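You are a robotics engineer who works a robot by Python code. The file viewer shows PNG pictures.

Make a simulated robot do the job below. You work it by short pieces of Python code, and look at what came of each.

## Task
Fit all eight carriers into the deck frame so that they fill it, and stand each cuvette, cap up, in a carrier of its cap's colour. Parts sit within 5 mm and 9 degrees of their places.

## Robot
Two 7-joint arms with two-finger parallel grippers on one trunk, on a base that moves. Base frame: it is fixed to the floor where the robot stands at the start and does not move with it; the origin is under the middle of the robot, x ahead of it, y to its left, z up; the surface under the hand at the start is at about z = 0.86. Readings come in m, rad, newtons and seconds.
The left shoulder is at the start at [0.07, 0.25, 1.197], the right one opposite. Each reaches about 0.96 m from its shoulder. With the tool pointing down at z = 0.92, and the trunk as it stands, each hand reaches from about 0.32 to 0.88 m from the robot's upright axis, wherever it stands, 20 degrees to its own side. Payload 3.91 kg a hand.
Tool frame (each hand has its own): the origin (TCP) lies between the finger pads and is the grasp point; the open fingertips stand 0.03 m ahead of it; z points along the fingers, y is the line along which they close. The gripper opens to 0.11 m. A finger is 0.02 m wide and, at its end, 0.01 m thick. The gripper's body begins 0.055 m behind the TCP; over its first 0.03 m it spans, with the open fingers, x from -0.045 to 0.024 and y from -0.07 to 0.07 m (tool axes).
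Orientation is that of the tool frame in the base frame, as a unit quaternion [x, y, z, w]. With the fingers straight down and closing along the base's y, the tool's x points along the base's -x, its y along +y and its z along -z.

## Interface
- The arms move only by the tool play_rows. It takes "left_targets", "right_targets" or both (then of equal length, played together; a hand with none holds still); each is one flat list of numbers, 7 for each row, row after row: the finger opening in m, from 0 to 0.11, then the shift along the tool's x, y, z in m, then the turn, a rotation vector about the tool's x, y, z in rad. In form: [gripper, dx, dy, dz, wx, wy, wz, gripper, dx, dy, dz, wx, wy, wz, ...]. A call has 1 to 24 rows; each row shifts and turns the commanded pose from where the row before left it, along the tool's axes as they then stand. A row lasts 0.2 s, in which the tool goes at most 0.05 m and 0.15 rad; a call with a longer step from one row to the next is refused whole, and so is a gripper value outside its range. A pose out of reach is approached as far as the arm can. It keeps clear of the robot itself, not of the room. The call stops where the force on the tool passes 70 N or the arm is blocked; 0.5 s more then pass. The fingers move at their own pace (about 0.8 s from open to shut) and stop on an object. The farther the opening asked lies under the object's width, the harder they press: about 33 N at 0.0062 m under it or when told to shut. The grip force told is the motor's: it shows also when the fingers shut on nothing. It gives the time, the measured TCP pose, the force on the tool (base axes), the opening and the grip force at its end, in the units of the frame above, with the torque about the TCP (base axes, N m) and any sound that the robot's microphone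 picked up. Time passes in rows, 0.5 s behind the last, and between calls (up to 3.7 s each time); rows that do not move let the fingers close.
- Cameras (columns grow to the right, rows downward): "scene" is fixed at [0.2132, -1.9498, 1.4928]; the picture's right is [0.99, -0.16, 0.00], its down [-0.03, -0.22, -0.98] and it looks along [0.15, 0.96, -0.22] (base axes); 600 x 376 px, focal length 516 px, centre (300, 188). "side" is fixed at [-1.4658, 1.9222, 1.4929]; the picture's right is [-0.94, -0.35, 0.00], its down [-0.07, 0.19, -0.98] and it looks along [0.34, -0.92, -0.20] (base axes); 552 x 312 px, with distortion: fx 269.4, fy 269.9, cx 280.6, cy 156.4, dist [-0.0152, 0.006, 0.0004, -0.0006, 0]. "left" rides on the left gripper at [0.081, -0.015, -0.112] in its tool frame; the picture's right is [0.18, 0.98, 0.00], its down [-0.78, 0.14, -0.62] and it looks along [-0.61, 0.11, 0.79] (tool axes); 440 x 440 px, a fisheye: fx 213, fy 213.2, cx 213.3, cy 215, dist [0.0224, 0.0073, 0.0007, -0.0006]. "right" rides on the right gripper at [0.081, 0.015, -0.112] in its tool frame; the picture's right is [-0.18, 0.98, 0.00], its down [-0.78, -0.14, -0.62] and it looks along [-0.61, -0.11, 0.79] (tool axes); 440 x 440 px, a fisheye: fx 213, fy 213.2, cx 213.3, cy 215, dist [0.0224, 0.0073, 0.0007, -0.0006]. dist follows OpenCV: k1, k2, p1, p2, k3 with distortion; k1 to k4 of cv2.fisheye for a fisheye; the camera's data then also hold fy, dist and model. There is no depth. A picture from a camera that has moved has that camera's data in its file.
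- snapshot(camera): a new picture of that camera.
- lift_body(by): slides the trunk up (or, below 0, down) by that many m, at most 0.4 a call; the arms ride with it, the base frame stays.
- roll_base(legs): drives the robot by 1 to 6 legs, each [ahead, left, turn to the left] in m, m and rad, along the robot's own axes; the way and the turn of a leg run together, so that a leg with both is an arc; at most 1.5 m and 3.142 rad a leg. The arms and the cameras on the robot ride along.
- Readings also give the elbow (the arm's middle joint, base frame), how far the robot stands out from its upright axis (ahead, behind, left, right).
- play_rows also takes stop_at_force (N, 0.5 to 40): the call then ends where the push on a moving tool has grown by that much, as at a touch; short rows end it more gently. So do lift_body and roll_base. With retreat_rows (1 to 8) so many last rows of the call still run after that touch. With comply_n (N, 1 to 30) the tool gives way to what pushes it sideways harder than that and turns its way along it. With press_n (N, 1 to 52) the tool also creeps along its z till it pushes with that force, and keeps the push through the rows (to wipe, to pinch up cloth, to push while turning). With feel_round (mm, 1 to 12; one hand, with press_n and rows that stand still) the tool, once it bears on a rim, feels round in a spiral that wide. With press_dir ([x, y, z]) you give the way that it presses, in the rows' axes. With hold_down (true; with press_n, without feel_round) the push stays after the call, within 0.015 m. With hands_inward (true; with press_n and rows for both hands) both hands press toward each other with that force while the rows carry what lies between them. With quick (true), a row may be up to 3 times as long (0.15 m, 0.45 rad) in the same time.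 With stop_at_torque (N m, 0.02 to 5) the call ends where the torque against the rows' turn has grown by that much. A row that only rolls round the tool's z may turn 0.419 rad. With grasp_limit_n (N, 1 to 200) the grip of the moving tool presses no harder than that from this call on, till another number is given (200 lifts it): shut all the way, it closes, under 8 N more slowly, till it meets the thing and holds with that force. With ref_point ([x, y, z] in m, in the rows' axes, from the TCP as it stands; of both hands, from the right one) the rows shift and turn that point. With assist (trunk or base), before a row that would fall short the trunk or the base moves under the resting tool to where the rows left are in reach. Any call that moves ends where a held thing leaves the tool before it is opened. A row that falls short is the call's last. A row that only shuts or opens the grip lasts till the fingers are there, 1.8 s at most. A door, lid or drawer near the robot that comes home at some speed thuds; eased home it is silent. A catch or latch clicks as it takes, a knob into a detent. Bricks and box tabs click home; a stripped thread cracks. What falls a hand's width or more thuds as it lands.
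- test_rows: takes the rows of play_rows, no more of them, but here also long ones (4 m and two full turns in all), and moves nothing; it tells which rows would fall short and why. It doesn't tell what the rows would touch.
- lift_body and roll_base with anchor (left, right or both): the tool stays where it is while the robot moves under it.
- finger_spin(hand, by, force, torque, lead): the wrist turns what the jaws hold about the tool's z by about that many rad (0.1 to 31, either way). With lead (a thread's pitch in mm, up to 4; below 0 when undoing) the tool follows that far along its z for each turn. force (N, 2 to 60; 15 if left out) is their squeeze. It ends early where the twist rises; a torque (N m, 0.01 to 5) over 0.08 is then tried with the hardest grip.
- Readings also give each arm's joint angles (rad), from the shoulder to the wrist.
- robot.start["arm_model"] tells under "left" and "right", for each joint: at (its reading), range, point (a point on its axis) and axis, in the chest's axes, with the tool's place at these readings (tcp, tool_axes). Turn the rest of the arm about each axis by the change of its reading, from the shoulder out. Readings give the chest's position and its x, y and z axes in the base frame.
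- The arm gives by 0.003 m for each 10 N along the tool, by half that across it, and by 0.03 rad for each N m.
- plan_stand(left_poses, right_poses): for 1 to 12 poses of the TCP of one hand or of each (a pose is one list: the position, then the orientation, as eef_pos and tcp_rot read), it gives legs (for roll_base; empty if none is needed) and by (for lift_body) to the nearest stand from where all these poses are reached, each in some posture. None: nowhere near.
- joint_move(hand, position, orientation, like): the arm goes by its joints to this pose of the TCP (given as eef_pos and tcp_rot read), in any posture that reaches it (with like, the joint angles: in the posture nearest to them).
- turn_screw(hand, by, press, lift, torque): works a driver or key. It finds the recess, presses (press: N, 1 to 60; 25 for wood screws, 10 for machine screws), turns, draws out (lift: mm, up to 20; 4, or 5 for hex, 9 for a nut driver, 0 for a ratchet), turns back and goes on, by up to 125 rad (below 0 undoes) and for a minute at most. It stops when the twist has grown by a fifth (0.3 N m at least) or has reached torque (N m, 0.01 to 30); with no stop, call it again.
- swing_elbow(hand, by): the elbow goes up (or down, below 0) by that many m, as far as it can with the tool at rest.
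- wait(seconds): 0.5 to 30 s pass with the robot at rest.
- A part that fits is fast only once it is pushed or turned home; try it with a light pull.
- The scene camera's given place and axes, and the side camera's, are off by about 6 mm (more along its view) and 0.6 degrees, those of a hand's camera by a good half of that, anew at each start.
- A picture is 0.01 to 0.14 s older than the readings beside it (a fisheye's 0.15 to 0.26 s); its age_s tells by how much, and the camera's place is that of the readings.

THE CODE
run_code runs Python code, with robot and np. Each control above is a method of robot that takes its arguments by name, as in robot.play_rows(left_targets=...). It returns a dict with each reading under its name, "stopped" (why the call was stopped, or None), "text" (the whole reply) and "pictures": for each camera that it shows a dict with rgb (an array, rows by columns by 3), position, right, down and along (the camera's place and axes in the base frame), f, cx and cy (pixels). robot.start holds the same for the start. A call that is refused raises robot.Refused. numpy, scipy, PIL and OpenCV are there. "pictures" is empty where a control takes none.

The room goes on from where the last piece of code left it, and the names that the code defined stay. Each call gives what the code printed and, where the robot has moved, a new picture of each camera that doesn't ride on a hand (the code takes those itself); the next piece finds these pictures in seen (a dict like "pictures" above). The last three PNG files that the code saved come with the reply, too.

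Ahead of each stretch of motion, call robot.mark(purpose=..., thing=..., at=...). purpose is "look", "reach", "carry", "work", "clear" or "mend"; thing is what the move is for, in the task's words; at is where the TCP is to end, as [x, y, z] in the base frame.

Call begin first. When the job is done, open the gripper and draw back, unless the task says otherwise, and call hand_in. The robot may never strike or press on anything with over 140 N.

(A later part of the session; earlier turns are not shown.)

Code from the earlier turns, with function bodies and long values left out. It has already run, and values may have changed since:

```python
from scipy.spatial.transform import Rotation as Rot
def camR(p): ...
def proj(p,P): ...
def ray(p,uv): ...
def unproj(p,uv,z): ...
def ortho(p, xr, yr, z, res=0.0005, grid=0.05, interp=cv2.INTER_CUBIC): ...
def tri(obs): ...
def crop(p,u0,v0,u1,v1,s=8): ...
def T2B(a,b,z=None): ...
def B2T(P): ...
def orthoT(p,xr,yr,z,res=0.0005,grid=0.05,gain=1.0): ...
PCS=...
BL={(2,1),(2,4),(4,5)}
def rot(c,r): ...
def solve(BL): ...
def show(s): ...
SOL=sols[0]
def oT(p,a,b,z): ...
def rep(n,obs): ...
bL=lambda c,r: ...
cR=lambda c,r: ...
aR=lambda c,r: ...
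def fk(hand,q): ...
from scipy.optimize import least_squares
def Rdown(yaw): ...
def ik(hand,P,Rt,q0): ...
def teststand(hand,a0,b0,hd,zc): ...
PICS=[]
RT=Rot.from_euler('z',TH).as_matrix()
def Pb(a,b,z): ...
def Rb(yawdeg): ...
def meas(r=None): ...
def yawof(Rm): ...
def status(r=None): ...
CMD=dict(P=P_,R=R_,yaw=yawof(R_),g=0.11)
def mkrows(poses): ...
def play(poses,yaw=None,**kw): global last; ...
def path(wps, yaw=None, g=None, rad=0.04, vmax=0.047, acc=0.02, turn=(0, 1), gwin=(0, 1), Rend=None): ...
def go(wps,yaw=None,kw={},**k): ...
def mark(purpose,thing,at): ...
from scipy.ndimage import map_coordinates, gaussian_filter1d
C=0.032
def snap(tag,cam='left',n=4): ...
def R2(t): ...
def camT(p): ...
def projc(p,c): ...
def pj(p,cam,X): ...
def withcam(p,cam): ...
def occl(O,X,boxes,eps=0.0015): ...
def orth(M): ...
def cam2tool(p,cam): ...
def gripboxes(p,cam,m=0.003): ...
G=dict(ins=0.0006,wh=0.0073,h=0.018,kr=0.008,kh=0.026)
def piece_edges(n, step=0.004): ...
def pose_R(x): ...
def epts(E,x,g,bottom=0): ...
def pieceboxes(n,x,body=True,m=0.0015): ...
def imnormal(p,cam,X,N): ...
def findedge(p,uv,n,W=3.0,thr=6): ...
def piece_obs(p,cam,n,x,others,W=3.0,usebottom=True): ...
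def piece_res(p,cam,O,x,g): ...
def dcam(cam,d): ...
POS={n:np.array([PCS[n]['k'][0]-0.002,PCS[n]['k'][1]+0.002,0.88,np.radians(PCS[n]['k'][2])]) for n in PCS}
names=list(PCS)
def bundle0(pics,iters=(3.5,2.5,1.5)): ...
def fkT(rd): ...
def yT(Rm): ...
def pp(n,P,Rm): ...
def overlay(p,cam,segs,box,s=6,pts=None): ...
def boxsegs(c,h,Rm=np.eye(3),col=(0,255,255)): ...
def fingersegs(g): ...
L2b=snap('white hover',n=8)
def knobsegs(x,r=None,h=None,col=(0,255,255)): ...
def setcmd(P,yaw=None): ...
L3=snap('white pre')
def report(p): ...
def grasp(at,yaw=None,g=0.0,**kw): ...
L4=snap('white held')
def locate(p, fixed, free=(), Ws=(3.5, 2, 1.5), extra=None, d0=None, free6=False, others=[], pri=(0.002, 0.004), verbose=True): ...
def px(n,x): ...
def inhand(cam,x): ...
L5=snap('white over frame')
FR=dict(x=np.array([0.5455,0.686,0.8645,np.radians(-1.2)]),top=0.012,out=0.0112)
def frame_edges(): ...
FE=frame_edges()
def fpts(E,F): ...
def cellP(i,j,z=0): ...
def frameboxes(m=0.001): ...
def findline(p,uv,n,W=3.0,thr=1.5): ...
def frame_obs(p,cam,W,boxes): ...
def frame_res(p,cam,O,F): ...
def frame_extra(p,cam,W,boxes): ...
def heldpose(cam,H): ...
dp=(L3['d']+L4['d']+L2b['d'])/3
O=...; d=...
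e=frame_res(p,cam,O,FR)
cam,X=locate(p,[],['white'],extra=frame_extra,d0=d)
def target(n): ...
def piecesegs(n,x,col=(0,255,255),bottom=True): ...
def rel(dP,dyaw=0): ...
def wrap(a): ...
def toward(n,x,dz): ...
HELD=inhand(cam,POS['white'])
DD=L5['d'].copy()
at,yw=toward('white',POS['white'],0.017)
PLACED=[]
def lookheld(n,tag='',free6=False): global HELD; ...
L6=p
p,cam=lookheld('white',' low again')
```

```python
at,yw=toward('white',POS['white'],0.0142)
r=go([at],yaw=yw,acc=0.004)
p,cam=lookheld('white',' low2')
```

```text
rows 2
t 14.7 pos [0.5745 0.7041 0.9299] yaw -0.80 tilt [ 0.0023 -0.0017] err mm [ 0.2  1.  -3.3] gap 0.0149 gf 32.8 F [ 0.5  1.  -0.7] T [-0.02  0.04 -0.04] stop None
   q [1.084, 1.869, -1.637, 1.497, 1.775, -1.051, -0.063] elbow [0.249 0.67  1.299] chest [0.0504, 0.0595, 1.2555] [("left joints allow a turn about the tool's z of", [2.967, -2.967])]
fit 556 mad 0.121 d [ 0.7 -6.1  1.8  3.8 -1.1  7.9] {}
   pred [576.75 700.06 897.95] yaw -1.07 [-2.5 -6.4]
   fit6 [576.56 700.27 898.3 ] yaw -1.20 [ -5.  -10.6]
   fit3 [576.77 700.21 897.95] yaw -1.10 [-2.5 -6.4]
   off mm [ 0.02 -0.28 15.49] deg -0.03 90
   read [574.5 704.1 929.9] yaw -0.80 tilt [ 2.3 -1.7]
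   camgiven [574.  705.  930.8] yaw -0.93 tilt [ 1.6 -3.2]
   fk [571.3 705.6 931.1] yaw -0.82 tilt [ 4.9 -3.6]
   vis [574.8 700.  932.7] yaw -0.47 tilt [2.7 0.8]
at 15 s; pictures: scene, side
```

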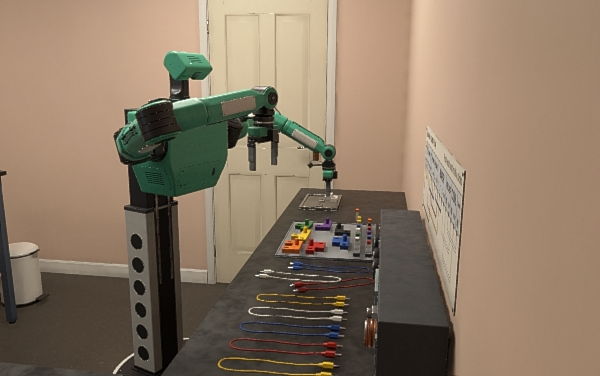

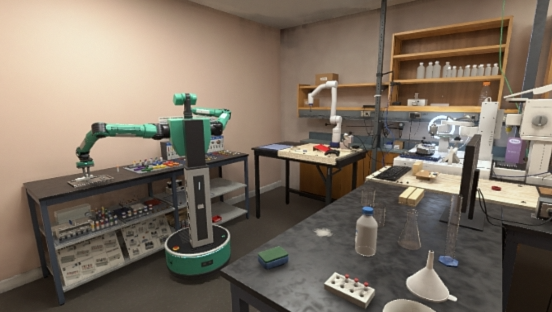

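```python
at,yw=toward('white',POS['white'],-0.0005)
r=go([at],yaw=yw,acc=0.004,vmax=0.005,kw=dict(stop_at_force=6))
print(r['text'][:300])
p,cam=lookheld('white',' down')
overlay(p,cam,piecesegs('white',target('white'),bottom=False),(40,40,400,260),4).save('a.png')
```

```text
rows 5
t 16.5 pos [0.574  0.703  0.9158] yaw -0.80 tilt [ 0.0023 -0.0017] err mm [-0.3 -0.4 -1.4] gap 0.0149 gf 32.9 F [-0.6 -0.4  0.7] T [ 0.01 -0.06  0.  ] stop stopped in row 5 (left hand): the force on the tool changed by as much as was asked; the commanded pose now lies on the row's line, as far along as the tool got
   q [1.075, 1.852, -1.662, 1.487, 1.78, -1.016, -0.061] elbow [0.255 0.67  1.298] chest [0.0501, 0.0594, 1.2555] [("left joints allow a turn about the tool's z of", [2.967, -2.967]), ('stopped in row 5 (left hand)', "the force on the tool changed by as much as was asked; the commanded pose now lies on the row's line, as far along as the tool got")]
time: 16.5
left_eef_pos: [0.7588, 0.4979, 0.9158]
left_tcp_rot: [0.159, 0.987, -0.001, 0.001]
left_ft_force: [-0.7, -0.2, 0.7]
left_ft_torque: [-0.01, -0.06, 0.0]
left_finger_gap: 0.0149
left_gripper_force: 32.9
left_joint angles: [1.075, 1.852, -1.662, 1.487, 1.78, -1.016, -0.061]
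left_elbow: [0.44
fit 494 mad 0.125 d [-0.4 -4.3  0.3  6.1 -1.3  0.2] {}
   pred [576.04 699.84 883.75] yaw -1.36 [ 1.1 -6.2]
   fit6 [576.26 699.79 883.75] yaw -1.19 [ 8.8 -6. ]
   fit3 [576.23 700.05 883.75] yaw -1.44 [ 1.1 -6.2]
   off mm [-0.52 -0.44  1.29] deg -0.37 83
   read [574.  703.  915.8] yaw -0.80 tilt [ 2.3 -1.7]
   camgiven [574.3 703.3 918. ] yaw -0.78 tilt [ 1.3 -1.9]
   fk [571.3 704.8 917.8] yaw -0.73 tilt [ 6.2 -1.9]
   vis [574.  699.6 918.5] yaw -0.77 tilt [2.8 4.4]
at 17 s; pictures: scene, side, a.png
```

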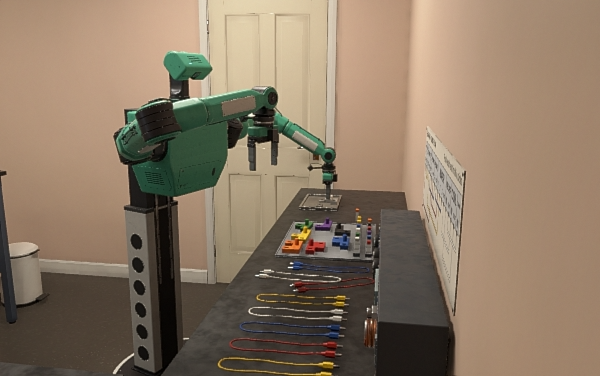

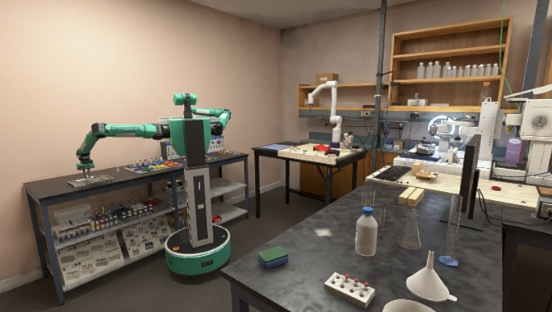

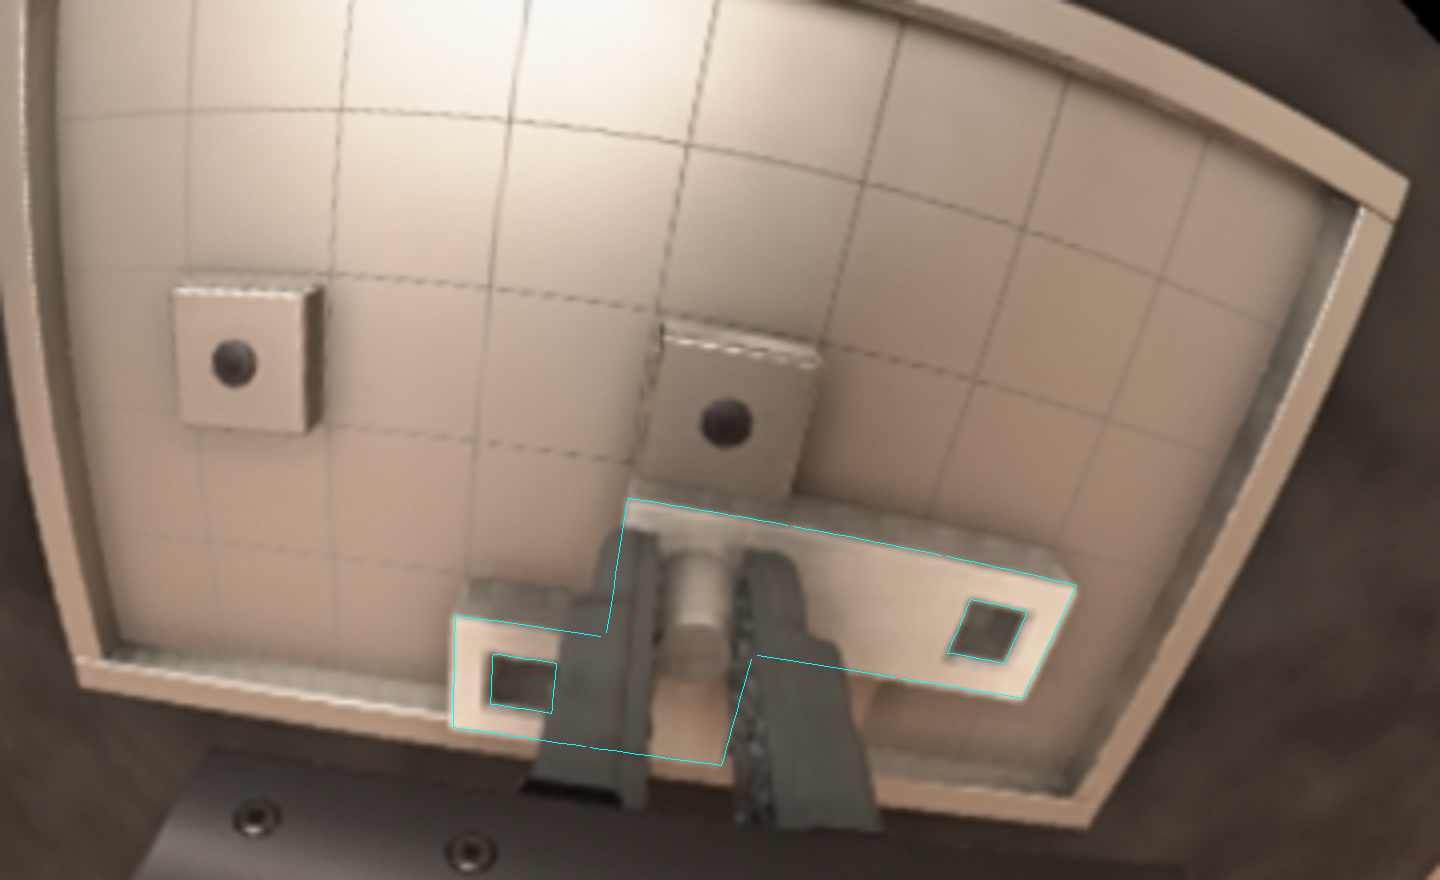

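```python
def profile(p,A,B,N,rng=(-0.005,0.013),st=0.0004):
    cam=dcam(camT(p),p['d']); s=np.arange(rng[0],rng[1],st); out=[]
    for o in s:
        uv=pj(p,cam,np.linspace(A,B,40)+np.array(N)*o); out.append(map_coordinates(p['rgb'].astype(float).mean(2),[uv[:,1],uv[:,0]],order=3).mean())
    return ' '.join('%.1f:%d'%(a*1000,b) for a,b in zip(s,out))
Rf=R2(FR['x'][3]); t=FR['top']
print('near',profile(p,cellP(-0.5,6.5,t),cellP(-0.5,7.2,t),-Rf[:,0]))
print('near',profile(L6,cellP(-0.5,5.5,t),cellP(-0.5,7,t),-Rf[:,0]))
print('right',profile(p,cellP(1,-0.5,t),cellP(3,-0.5,t),-Rf[:,1]))
print('left',profile(p,cellP(1,7.5,t),cellP(3,7.5,t),Rf[:,1]))
print('far',profile(p,cellP(4.5,0.5,t),cellP(4.5,2,t),Rf[:,0]))
print('right floor',profile(p,cellP(1,-0.5,0),cellP(3,-0.5,0),-Rf[:,1],(-.004,.006)))
print('left floor',profile(p,cellP(1,7.5,0),cellP(3,7.5,0),Rf[:,1],(-.004,.006)))
crop(L4,50,25,160,135,9).save('a.png'); crop(L4,290,100,400,210,9).save('b.png'); crop(p,70,100,250,170,7).save('c.png')
```

```text
near -5.0:111 -4.6:105 -4.2:99 -3.8:94 -3.4:89 -3.0:84 -2.6:79 -2.2:76 -1.8:74 -1.4:74 -1.0:73 -0.6:75 -0.2:85 0.2:105 0.6:129 1.0:148 1.4:156 1.8:158 2.2:158 2.6:158 3.0:158 3.4:158 3.8:158 4.2:158 4.6:158 5.0:158 5.4:159 5.8:159 6.2:159 6.6:159 7.0:159 7.4:159 7.8:160 8.2:161 8.6:162 9.0:155 9.4:134 9.8:100 10.2:68 10.6:50 11.0:45 11.4:47 11.8:50 12.2:50 12.6:51
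near -5.0:116 -4.6:110 -4.2:104 -3.8:99 -3.4:94 -3.0:88 -2.6:83 -2.2:80 -1.8:81 -1.4:83 -1.0:85 -0.6:88 -0.2:94 0.2:109 0.6:128 1.0:144 1.4:154 1.8:156 2.2:156 2.6:156 3.0:155 3.4:155 3.8:155 4.2:155 4.6:156 5.0:156 5.4:156 5.8:157 6.2:157 6.6:157 7.0:157 7.4:157 7.8:158 8.2:159 8.6:158 9.0:149 9.4:125 9.8:92 10.2:64 10.6:48 11.0:44 11.4:46 11.8:48 12.2:49 12.6:50
right -5.0:88 -4.6:89 -4.2:90 -3.8:91 -3.4:91 -3.0:91 -2.6:92 -2.2:94 -1.8:99 -1.4:109 -1.0:123 -0.6:139 -0.2:152 0.2:158 0.6:158 1.0:155 1.4:152 1.8:150 2.2:149 2.6:149 3.0:148 3.4:148 3.8:147 4.2:147 4.6:146 5.0:146 5.4:145 5.8:145 6.2:144 6.6:144 7.0:145 7.4:145 7.8:144 8.2:139 8.6:128 9.0:111 9.4:92 9.8:74 10.2:61 10.6:52 11.0:49 11.4:48 11.8:49 12.2:50 12.6:50
left -5.0:85 -4.6:86 -4.2:87 -3.8:87 -3.4:87 -3.0:87 -2.6:88 -2.2:89 -1.8:93 -1.4:100 -1.0:111 -0.6:124 -0.2:136 0.2:144 0.6:148 1.0:147 1.4:144 1.8:141 2.2:140 2.6:139 3.0:139 3.4:139 3.8:139 4.2:139 4.6:139 5.0:139 5.4:139 5.8:139 6.2:140 6.6:140 7.0:141 7.4:142 7.8:141 8.2:138 8.6:131 9.0:120 9.4:105 9.8:88 10.2:73 10.6:61 11.0:53 11.4:49 11.8:49 12.2:50 12.6:51
far -5.0:154 -4.6:155 -4.2:155 -3.8:155 -3.4:155 -3.0:155 -2.6:158 -2.2:163 -1.8:172 -1.4:182 -1.0:193 -0.6:201 -0.2:204 0.2:200 0.6:191 1.0:178 1.4:166 1.8:157 2.2:151 2.6:148 3.0:147 3.4:147 3.8:148 4.2:148 4.6:149 5.0:149 5.4:150 5.8:150 6.2:151 6.6:151 7.0:151 7.4:148 7.8:143 8.2:134 8.6:121 9.0:106 9.4:91 9.8:76 10.2:64 10.6:56 11.0:51 11.4:49 11.8:49 12.2:50 12.6:51
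right floor -4.0:129 -3.6:127 -3.2:125 -2.8:123 -2.4:122 -2.0:120 -1.6:119 -1.2:118 -0.8:116 -0.4:115 0.0:111 0.4:106 0.8:98 1.2:91 1.6:85 2.0:82 2.4:81 2.8:81 3.2:82 3.6:84 4.0:85 4.4:86 4.8:88 5.2:89 5.6:90
left floor -4.0:115 -3.6:114 -3.2:113 -2.8:112 -2.4:110 -2.0:109 -1.6:108 -1.2:107 -0.8:106 -0.4:105 0.0:104 0.4:101 0.8:97 1.2:93 1.6:88 2.0:85 2.4:83 2.8:82 3.2:82 3.6:83 4.0:83 4.4:84 4.8:85 5.2:86 5.6:86
at 17 s; pictures: a.png, b.png, c.png
```

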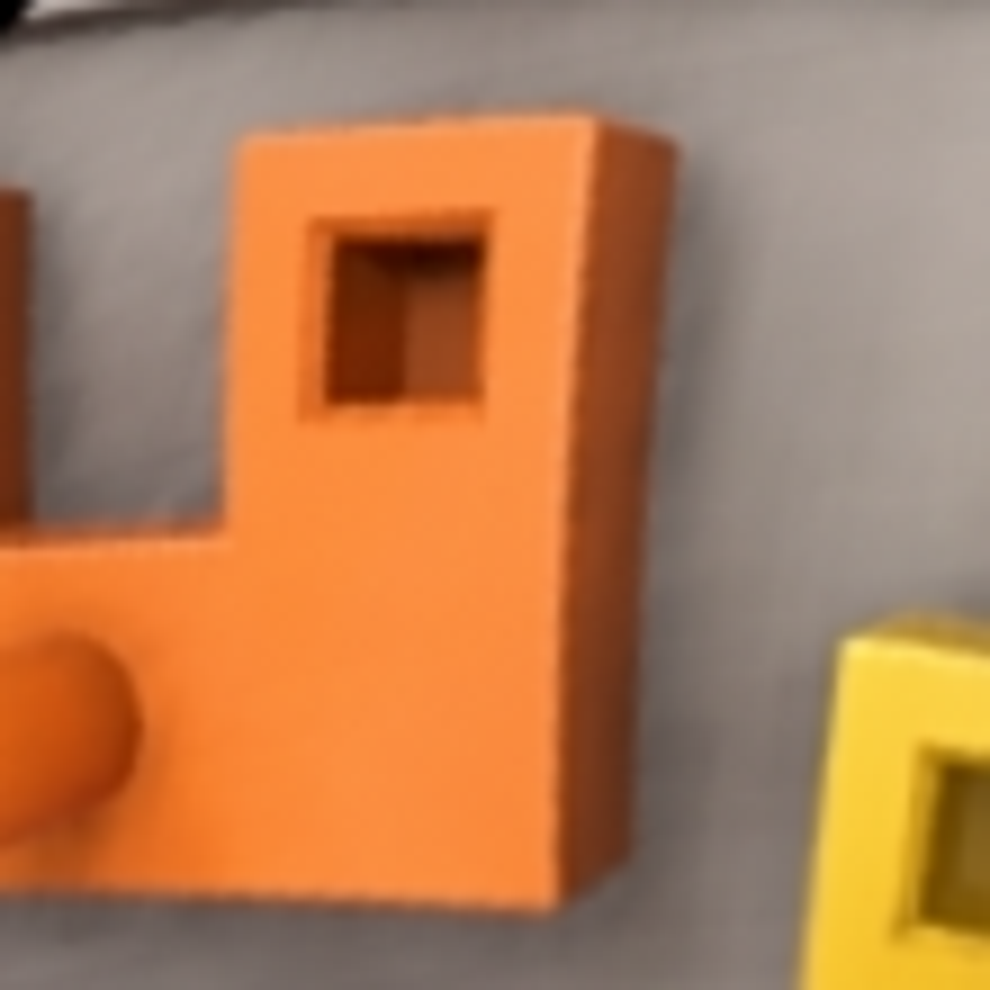

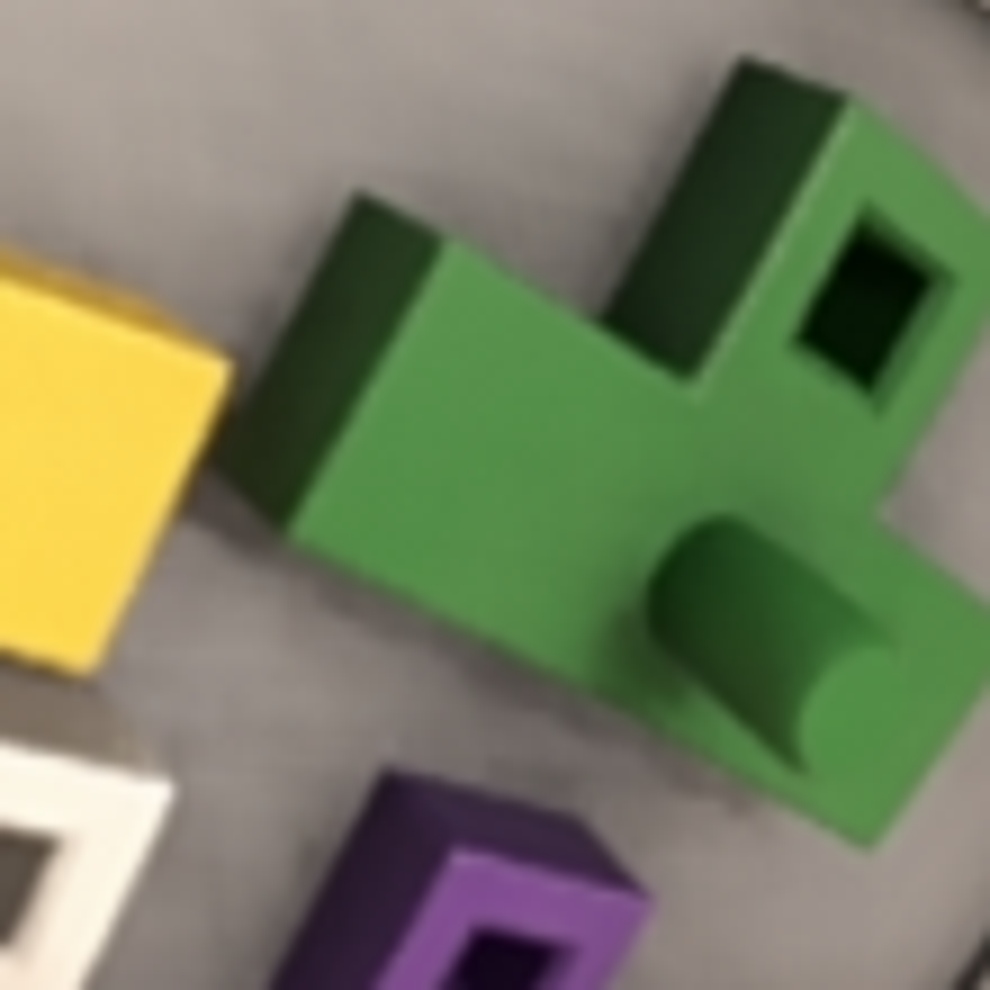

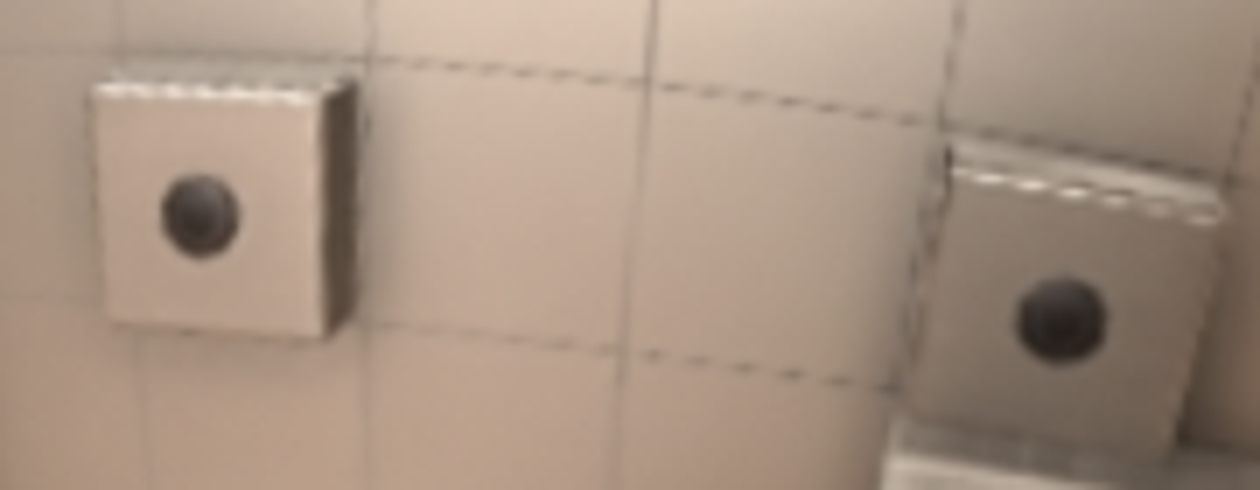

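```python
q=B2T(CMD['P']); setcmd((q[0],q[1],0.919))
def release(n,g=0.028,corr=(0,0,0),dyaw=0,up=0.045,thing=None):
    at,yw=rel(corr,dyaw); mark('clear',thing or n+' carrier',at+[0,0,up]); ps=[]
    g0=CMD['g']; P=RT@at; Rm=R2(np.radians(dyaw))@CMD['R']
    if np.any(np.array(corr)!=0) or dyaw: ps.append((P,Rm,g0))
    ps.append((P,Rm,g))
    for f in (0.15,0.55,1.0): ps.append((P+[0,0,up*f],Rm,g))
    return play(ps,yaw=yw)
FPICS=[L5,L6]+[q for q in PICS if q['tag'] in('white low2','white down')]
def offs():
    for n in PLACED:
        t=target(n); print('   ',n,'off',np.round((POS[n][:3]-t[:3])*1000,2),'deg %.2f'%np.degrees(wrap(POS[n][3]-t[3])))
def lookplaced(n):
    p=snap(n+' placed'); POS[n]=np.r_[POS[n][:2],target(n)[2]+ZP,POS[n][3]]
    cam,X=locate(p,PLACED,[n],extra=frame_extra,d0=DD,Ws=(4,2.5,1.5)); POS[n]=X[n]; PLACED.append(n); offs(); p['placed']=list(PLACED); FPICS.append(p); return p,cam
ZP=0.0008; DD=np.array([0.2,-4.2,0.8,4,-0.8,1])*1e-3
release('white',corr=(0.0004,0.0003,0),dyaw=0.2)
p,cam=lookplaced('white'); report(p)
_,X=locate(p,[],['white'],extra=frame_extra,d0=p['d'],free6=True); px('6',X['white'])
overlay(p,cam,piecesegs('white',target('white'),bottom=False),(40,20,400,260),4).save('a.png')
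DT=np.array([0.2,-2.5,0.7,4.5,1.5,-0.3])*1e-3
def intray(): return [n for n in names if n not in PLACED]
def reach(n,yaw,zt=0.99):
    x=POS[n]; mark('reach',n+' carrier',(x[0],x[1],0.916)); q=B2T(CMD['P'])
    go([(q[0],q[1],zt),(x[0],x[1],zt),(x[0],x[1],0.95)],yaw=yaw,g=0.034,rad=[(0.04,0.1),(0.1,0.04)],turn=(0,0.95),gwin=(0,0.15))
    p=snap(n+' pre'); cam,_=locate(p,intray(),d0=DT,Ws=(5,3,1.5)); report(p); print('  knob',np.round(x[:2]*1000,1)); return p,cam
p,cam=reach('purple',0)
crop(p,0,0,440,300,3).save('b.png')
```

```text
t 18.7 pos [0.5739 0.705  0.9596] yaw -0.33 tilt [ 0.0023 -0.0017] err mm [-0.8  1.3 -4.4] gap 0.0278 gf 0.2 F [-0.4 -0.8 -0.4] T [-0.    0.01 -0.02] stop None
   q [1.079, 1.902, -1.564, 1.524, 1.768, -1.121, -0.047] elbow [0.234 0.672 1.31 ] chest [0.0501, 0.0594, 1.2555] [("left joints allow a turn about the tool's z of", [2.967, -2.967])]
fit 660 mad 0.122 d [ 1.6 -3.9  0.7  2.9  0.6 -0.8] {'white': 92}
    white off [0.02 0.15 0.8 ] deg -0.26
   read [573.9 705.  959.6] yaw -0.33 tilt [ 2.3 -1.7]
   camgiven [573.8 704.  961.4] yaw -0.27 tilt [ 0.4 -2.5]
   fk [571.5 703.8 961.3] yaw -0.38 tilt [ 3.1 -4.1]
   vis [575.4 700.4 962.1] yaw -0.31 tilt [-0.2  0.4]

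fit 660 mad 0.122 d [ 1.6 -3.9  0.7  2.8  0.6 -0.8] {'white': 92}
   6 [576.74 700.72 883.28] yaw -1.43 [-3.9 -3.4]
rows 13
t 21.9 pos [0.6112 0.2695 0.945 ] yaw 0.14 tilt [-0.0017 -0.0023] err mm [-0.3  1.8 -5. ] gap 0.0341 gf 0.1 F [ 0.7 -0.4  0.2] T [ 0.02 -0.03 -0.01] stop None
   q [1.077, 1.306, -1.335, 2.033, 1.347, -1.408, 1.117] elbow [0.432 0.59  1.202] chest [0.0493, 0.0587, 1.2562] [("left joints allow a turn about the tool's z of", [4.014, -1.92])]
fit 374 mad 0.145 d [ 0.4 -1.   1.5  2.2  2.1 -2.5] {'yellow': 55, 'green': 75, 'red': 20, 'purple': 84, 'black': 45, 'blue': 95}
   read [611.2 269.5 945. ] yaw 0.14 tilt [-1.7 -2.3]
   camgiven [610.8 268.9 947.4] yaw 0.16 tilt [-3.7  0.2]
   fk [607.9 270.5 949.1] yaw 0.24 tilt [ 3.  -2.8]
   vis [611.  268.  948.8] yaw 0.02 tilt [-5.8  2.4]

  knob [611.4 267.6]
at 22 s; pictures: scene, side, a.png, b.png
```

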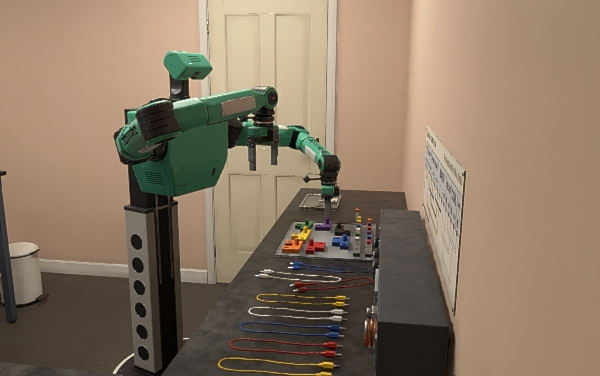

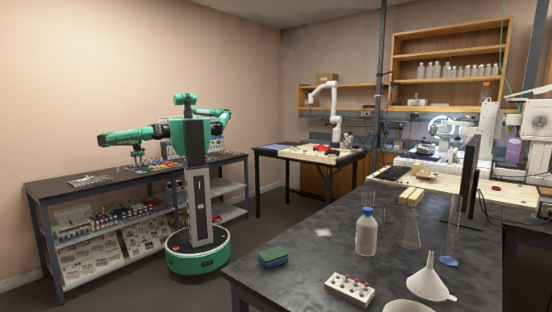

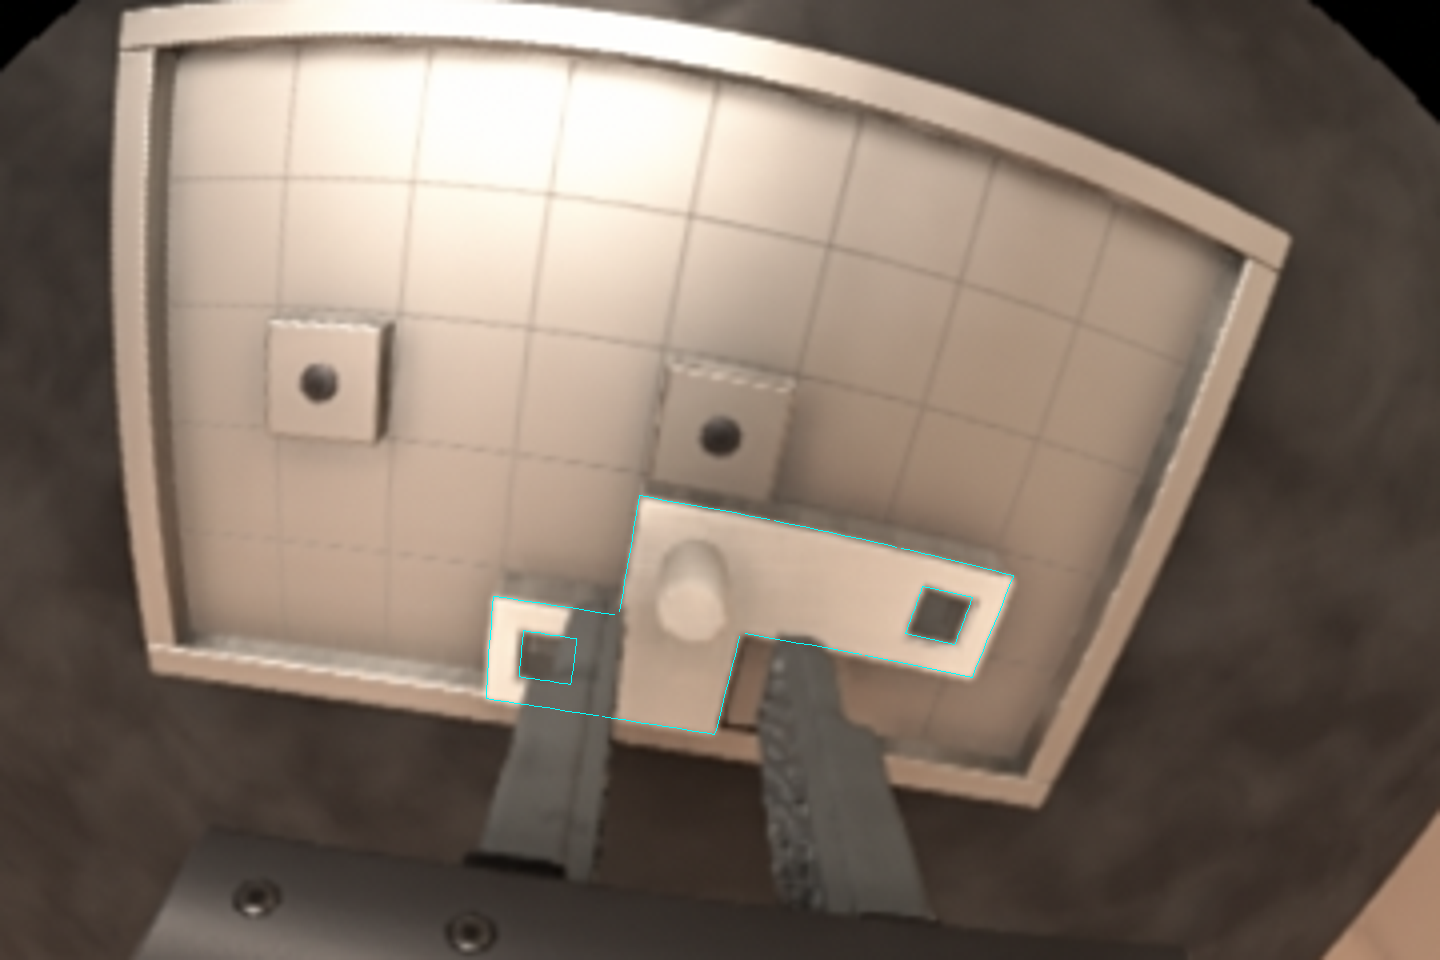

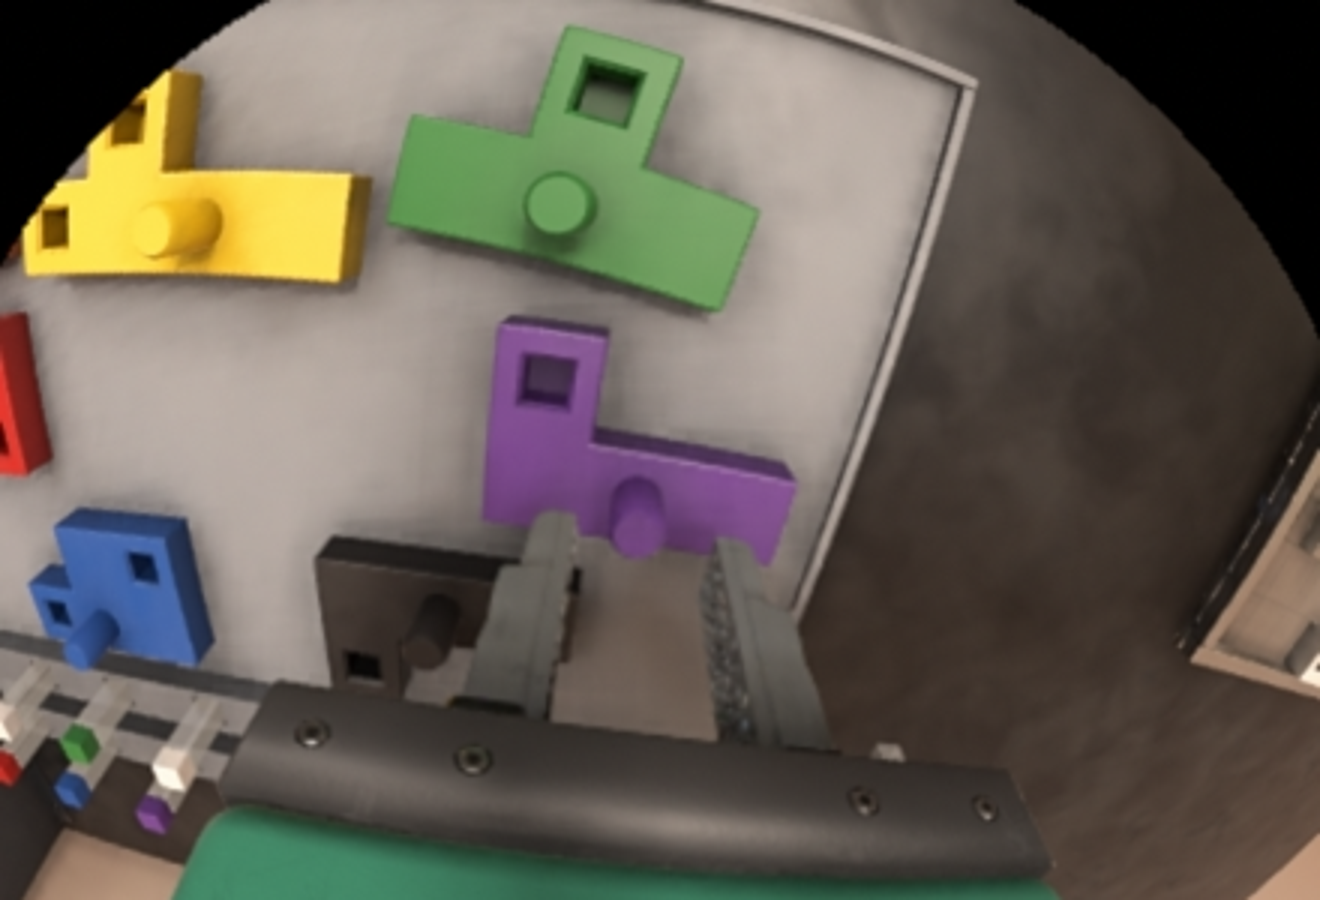

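```python
OFFF=np.array([0.0,0.003,0.0012])   # commanded minus seen, at the frame
def pick(n,p,cam):
    global HELD,TOOLV
    P,Rt=cam2tool(p,cam); x=POS[n]; at,_=rel(np.array([x[0],x[1],0.9162])-P); assert np.hypot(*(x[:2]-P[:2]))<0.007
    r=grasp(at); assert 0.012<r['left_finger_gap']<0.018 and not r['stopped']
    q=snap(n+' held'); cam,X=locate(q,[m for m in intray() if m!=n],[n],d0=p['d'],Ws=(4,2.5,1.5)); px('before',x); px('after',X[n]); report(q)
    POS[n]=X[n]; HELD=inhand(cam,X[n]); TOOLV=cam2tool(q,cam); return q,cam
def carry(n,turn,dz=0.029,zt=1.0):
    t=target(n); x=POS[n]; dy=np.radians(turn)+wrap(t[3]-x[3]-np.radians(turn))
    at=t[:3]+[0,0,dz]+R2(dy)@(TOOLV[0]-x[:3])+OFFF; q=B2T(CMD['P'])
    mark('carry',n+' carrier',at-[0,0,dz]); Lg=np.hypot(*(at-q)[:2])+0.08
    return go([(q[0],q[1],zt),(at[0],at[1],zt),at],yaw=CMD['yaw']+np.degrees(dy),rad=[(0.05,0.07),(0.06,0.04)],turn=(0.055/Lg,1-0.04/Lg))
p,cam=pick('purple',p,cam)
carry('purple',90)
p,cam=lookheld('purple',' low')
def showheld(p,cam,n,f='a.png'):
    overlay(p,cam,piecesegs(n,POS[n],bottom=False),(40,0,400,260),4,pts=np.vstack([p['fobs'][:,6:8]]+[O[:,6:8] for O in p['obs'].values()])).save(f)
showheld(p,cam,'purple')
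```

```text
t 23.4 pos [0.6127 0.2686 0.9146] yaw 0.01 tilt [-0.004  -0.0006] err mm [ 0.8  1.3 -2.8] gap 0.0146 gf 32.9 F [ 0.2 -0.4 -0.8] T [-0.04 -0.03  0.  ] stop None
   q [1.026, 1.281, -1.358, 1.998, 1.302, -1.353, 1.117] elbow [0.434 0.585 1.193] chest [0.0494, 0.0587, 1.2562] [("left joints allow a turn about the tool's z of", [4.014, -1.92])]
fit 285 mad 0.166 d [ 0.4 -2.5  0.4  3.9  1.7 -1.8] {'yellow': 40, 'green': 65, 'black': 35, 'blue': 60, 'purple': 85}
   before [611.45 267.62 881.48] yaw -0.36 []
   after [611.68 267.66 881.48] yaw -0.31 []
   read [612.7 268.6 914.6] yaw 0.01 tilt [-4.  -0.6]
   camgiven [611.4 269.1 916.1] yaw 0.09 tilt [-4.2 -0.2]
   fk [608.2 269.9 916. ] yaw 0.25 tilt [-1.5 -1.2]
   vis [611.7 266.9 916.4] yaw -0.01 tilt [-6.   3.8]

rows 16
t 27.1 pos [0.5767 0.8019 0.9442] yaw 89.20 tilt [-0.0012 -0.0016] err mm [-2.5  2.5 -3.3] gap 0.0146 gf 33.0 F [-0.   0.1 -1. ] T [-0.03  0.02  0.  ] stop None
   q [1.061, 1.817, -1.635, 1.169, 1.934, -1.114, 1.203] elbow [0.265 0.668 1.293] chest [0.0491, 0.0604, 1.2569] [("left joints allow a turn about the tool's z of", [4.189, -1.745])]
fit 336 mad 0.128 d [ 4.3 -5.1 -0.2 -0.  13.9  1.9] {'white': 64}
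   pred [580.4  797.14 911.43] yaw 89.06 [ 2.8 12.4]
   fit6 [580.47 797.26 910.89] yaw 88.88 [-4.5  3.7]
   fit3 [580.54 797.01 911.43] yaw 88.98 [ 2.8 12.4]
   off mm [ 1.99  0.53 28.97] deg 0.05 81
   read [576.7 801.9 944.2] yaw 89.20 tilt [-1.2 -1.6]
   camgiven [578.9 802.2 946.3] yaw 89.25 tilt [-2.3 -3.1]
   fk [574.2 801.9 947.1] yaw 89.28 tilt [ 3.4 -4.1]
   vis [581.9 796.8 946.5] yaw 89.30 tilt [-18.2  -1.4]
at 27 s; pictures: scene, side, a.png
```

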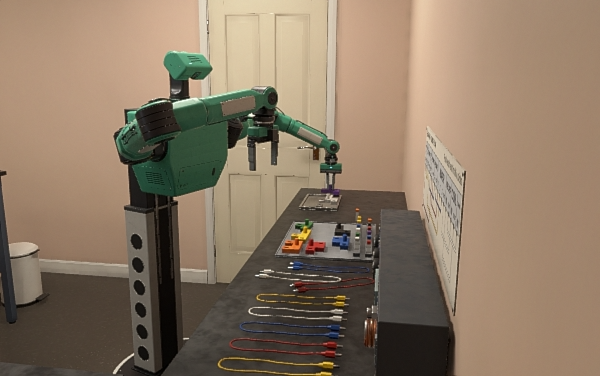

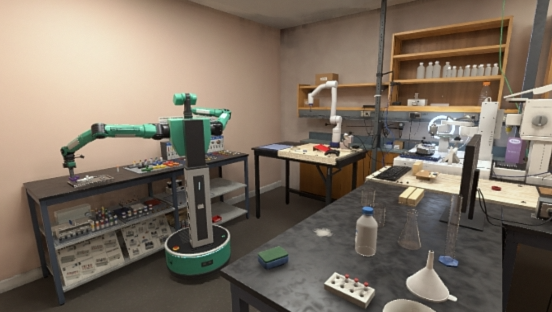

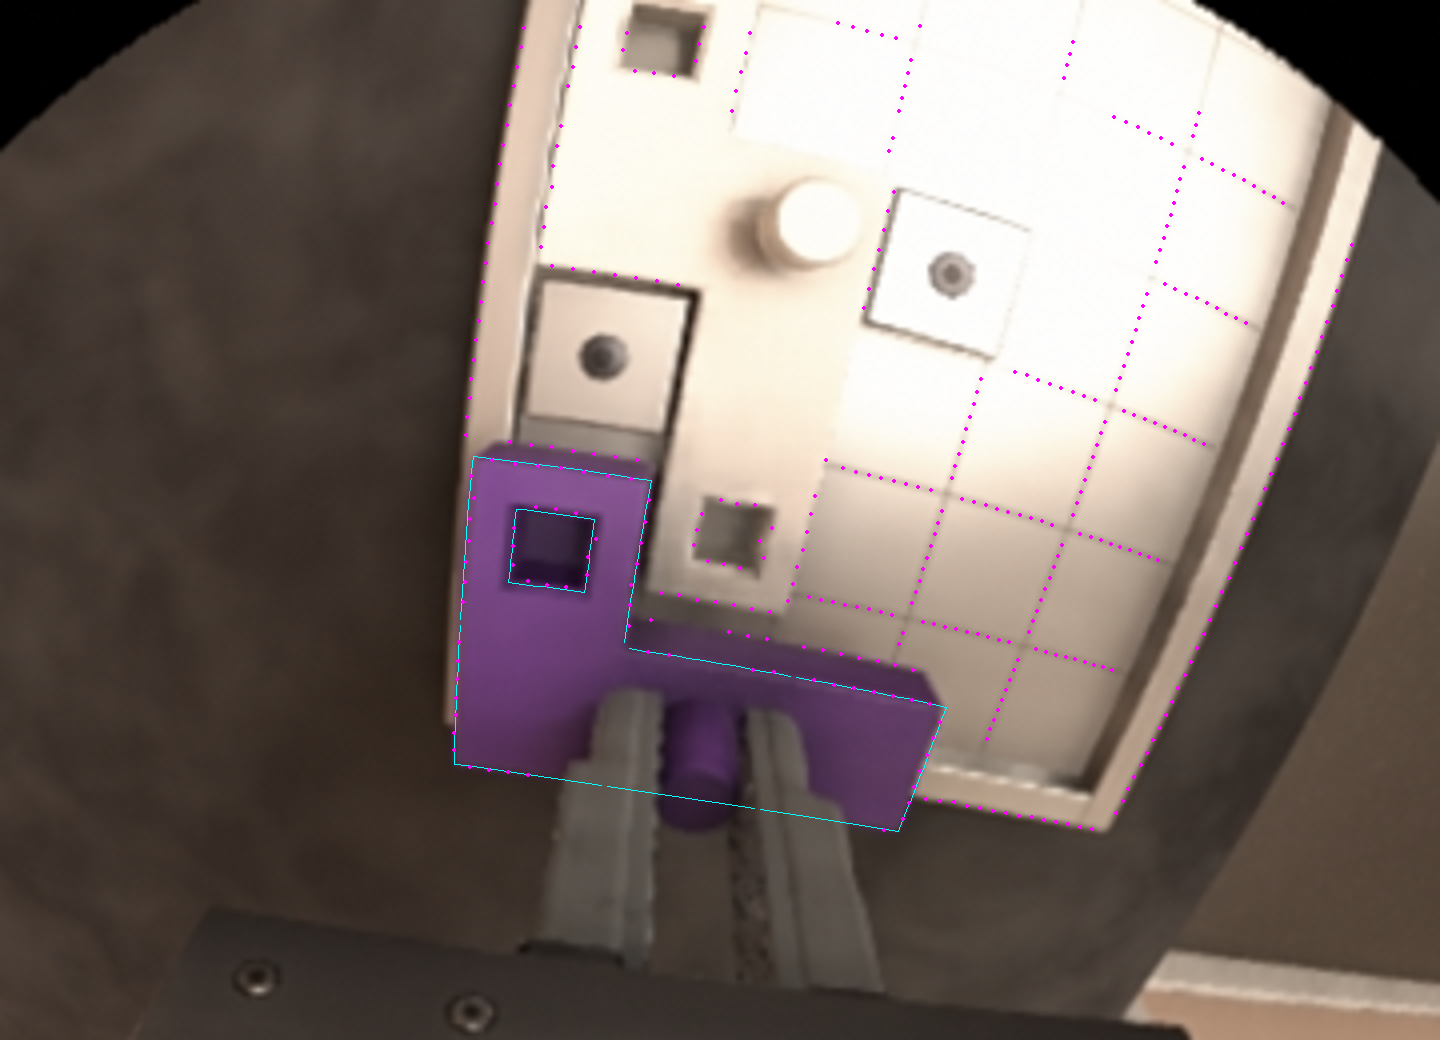

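```python
FPICS.append(p)
def framebundle(pics):
    c0=[camT(q) for q in pics]; n=len(pics)
    def f(v):
        F=dict(x=FR['x'],top=v[-2],out=v[-1])
        e=np.concatenate([frame_res(q,dcam(c0[k],v[6*k:6*k+6]),q['fobs'],F) for k,q in enumerate(pics)])/0.3
        return np.r_[np.sign(e)*np.sqrt(np.log1p(e**2)),((v[:6*n].reshape(-1,6)-DD)/np.array([.002]*3+[.004]*3)).ravel()]
    r=least_squares(f,np.r_[np.concatenate([q['d'] for q in pics]),FR['top'],FR['out']],x_scale=1e-3)
    print(np.round(r.x[:-2].reshape(-1,6)*1000,1),r.x[-2:]); return r.x[-2:]
tv=framebundle(FPICS); FR.update(top=tv[0],out=tv[1])
p,cam=lookheld('purple',' low')
at,yw=toward('purple',POS['purple'],0.0200)
r=go([at],yaw=yw,acc=0.004)
p,cam=lookheld('purple',' low2')
showheld(p,cam,'purple')
```

```text
[[ 0.4 -2.6  0.7  3.1  0.8 -0.4]
 [ 0.5 -4.5  0.6  3.6 -0.9  0.7]
 [ 0.9 -6.1  1.7  3.8 -0.4  7.9]
 [-0.3 -4.2  0.2  5.7 -0.6  0.3]
 [ 1.8 -3.9  0.6  2.9  1.3 -0.8]
 [ 4.3 -5.1 -0.2  0.  13.7  1.8]] [0.01201605 0.00961195]
fit 357 mad 0.138 d [ 4.2 -5.2 -0.1  0.3 13.1  1.4] {'white': 72}
   pred [580.41 797.08 911.5 ] yaw 89.03 [ 3.1 11.6]
   fit6 [580.42 797.2  911.01] yaw 88.85 [-4.9  0.8]
   fit3 [580.48 796.98 911.5 ] yaw 88.99 [ 3.1 11.6]
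   off mm [ 1.93  0.5  29.04] deg 0.07 81
   read [576.7 801.9 944.2] yaw 89.20 tilt [-1.2 -1.6]
   camgiven [578.9 802.2 946.3] yaw 89.25 tilt [-2.3 -3.1]
   fk [574.2 801.9 947.1] yaw 89.28 tilt [ 3.4 -4.1]
   vis [581.7 796.8 946.6] yaw 89.29 tilt [-16.2  -1.3]

rows 3
t 28.0 pos [0.5763 0.8001 0.9356] yaw 89.20 tilt [-0.0008 -0.0044] err mm [-1.1  1.2 -2.9] gap 0.0146 gf 32.4 F [ 0.4  0.3 -1. ] T [-0.01  0.01 -0.01] stop None
   q [1.056, 1.808, -1.658, 1.168, 1.946, -1.089, 1.199] elbow [0.27  0.667 1.292] chest [0.0495, 0.0604, 1.2569] [("left joints allow a turn about the tool's z of", [4.189, -1.745])]
fit 356 mad 0.133 d [ 3.5 -6.1  2.4 -1.3 13.7  0.7] {'white': 76}
   pred [578.25 796.05 902.47] yaw 88.92 [ 2.7 12.7]
   fit6 [578.28 796.2  902.04] yaw 88.73 [-4.4  0.2]
   fit3 [578.36 795.98 902.47] yaw 88.94 [ 2.7 12.7]
   off mm [-0.19 -0.5  20.01] deg 0.01 87
   read [576.3 800.1 935.6] yaw 89.20 tilt [-0.8 -4.4]
   camgiven [577.4 802.2 934.9] yaw 89.18 tilt [-2.9 -1.9]
   fk [573.3 800.6 936.6] yaw 89.11 tilt [ 1.7 -3.4]
   vis [579.6 795.9 937.2] yaw 89.21 tilt [-18.7  -3.2]
at 28 s; pictures: scene, side, a.png
```

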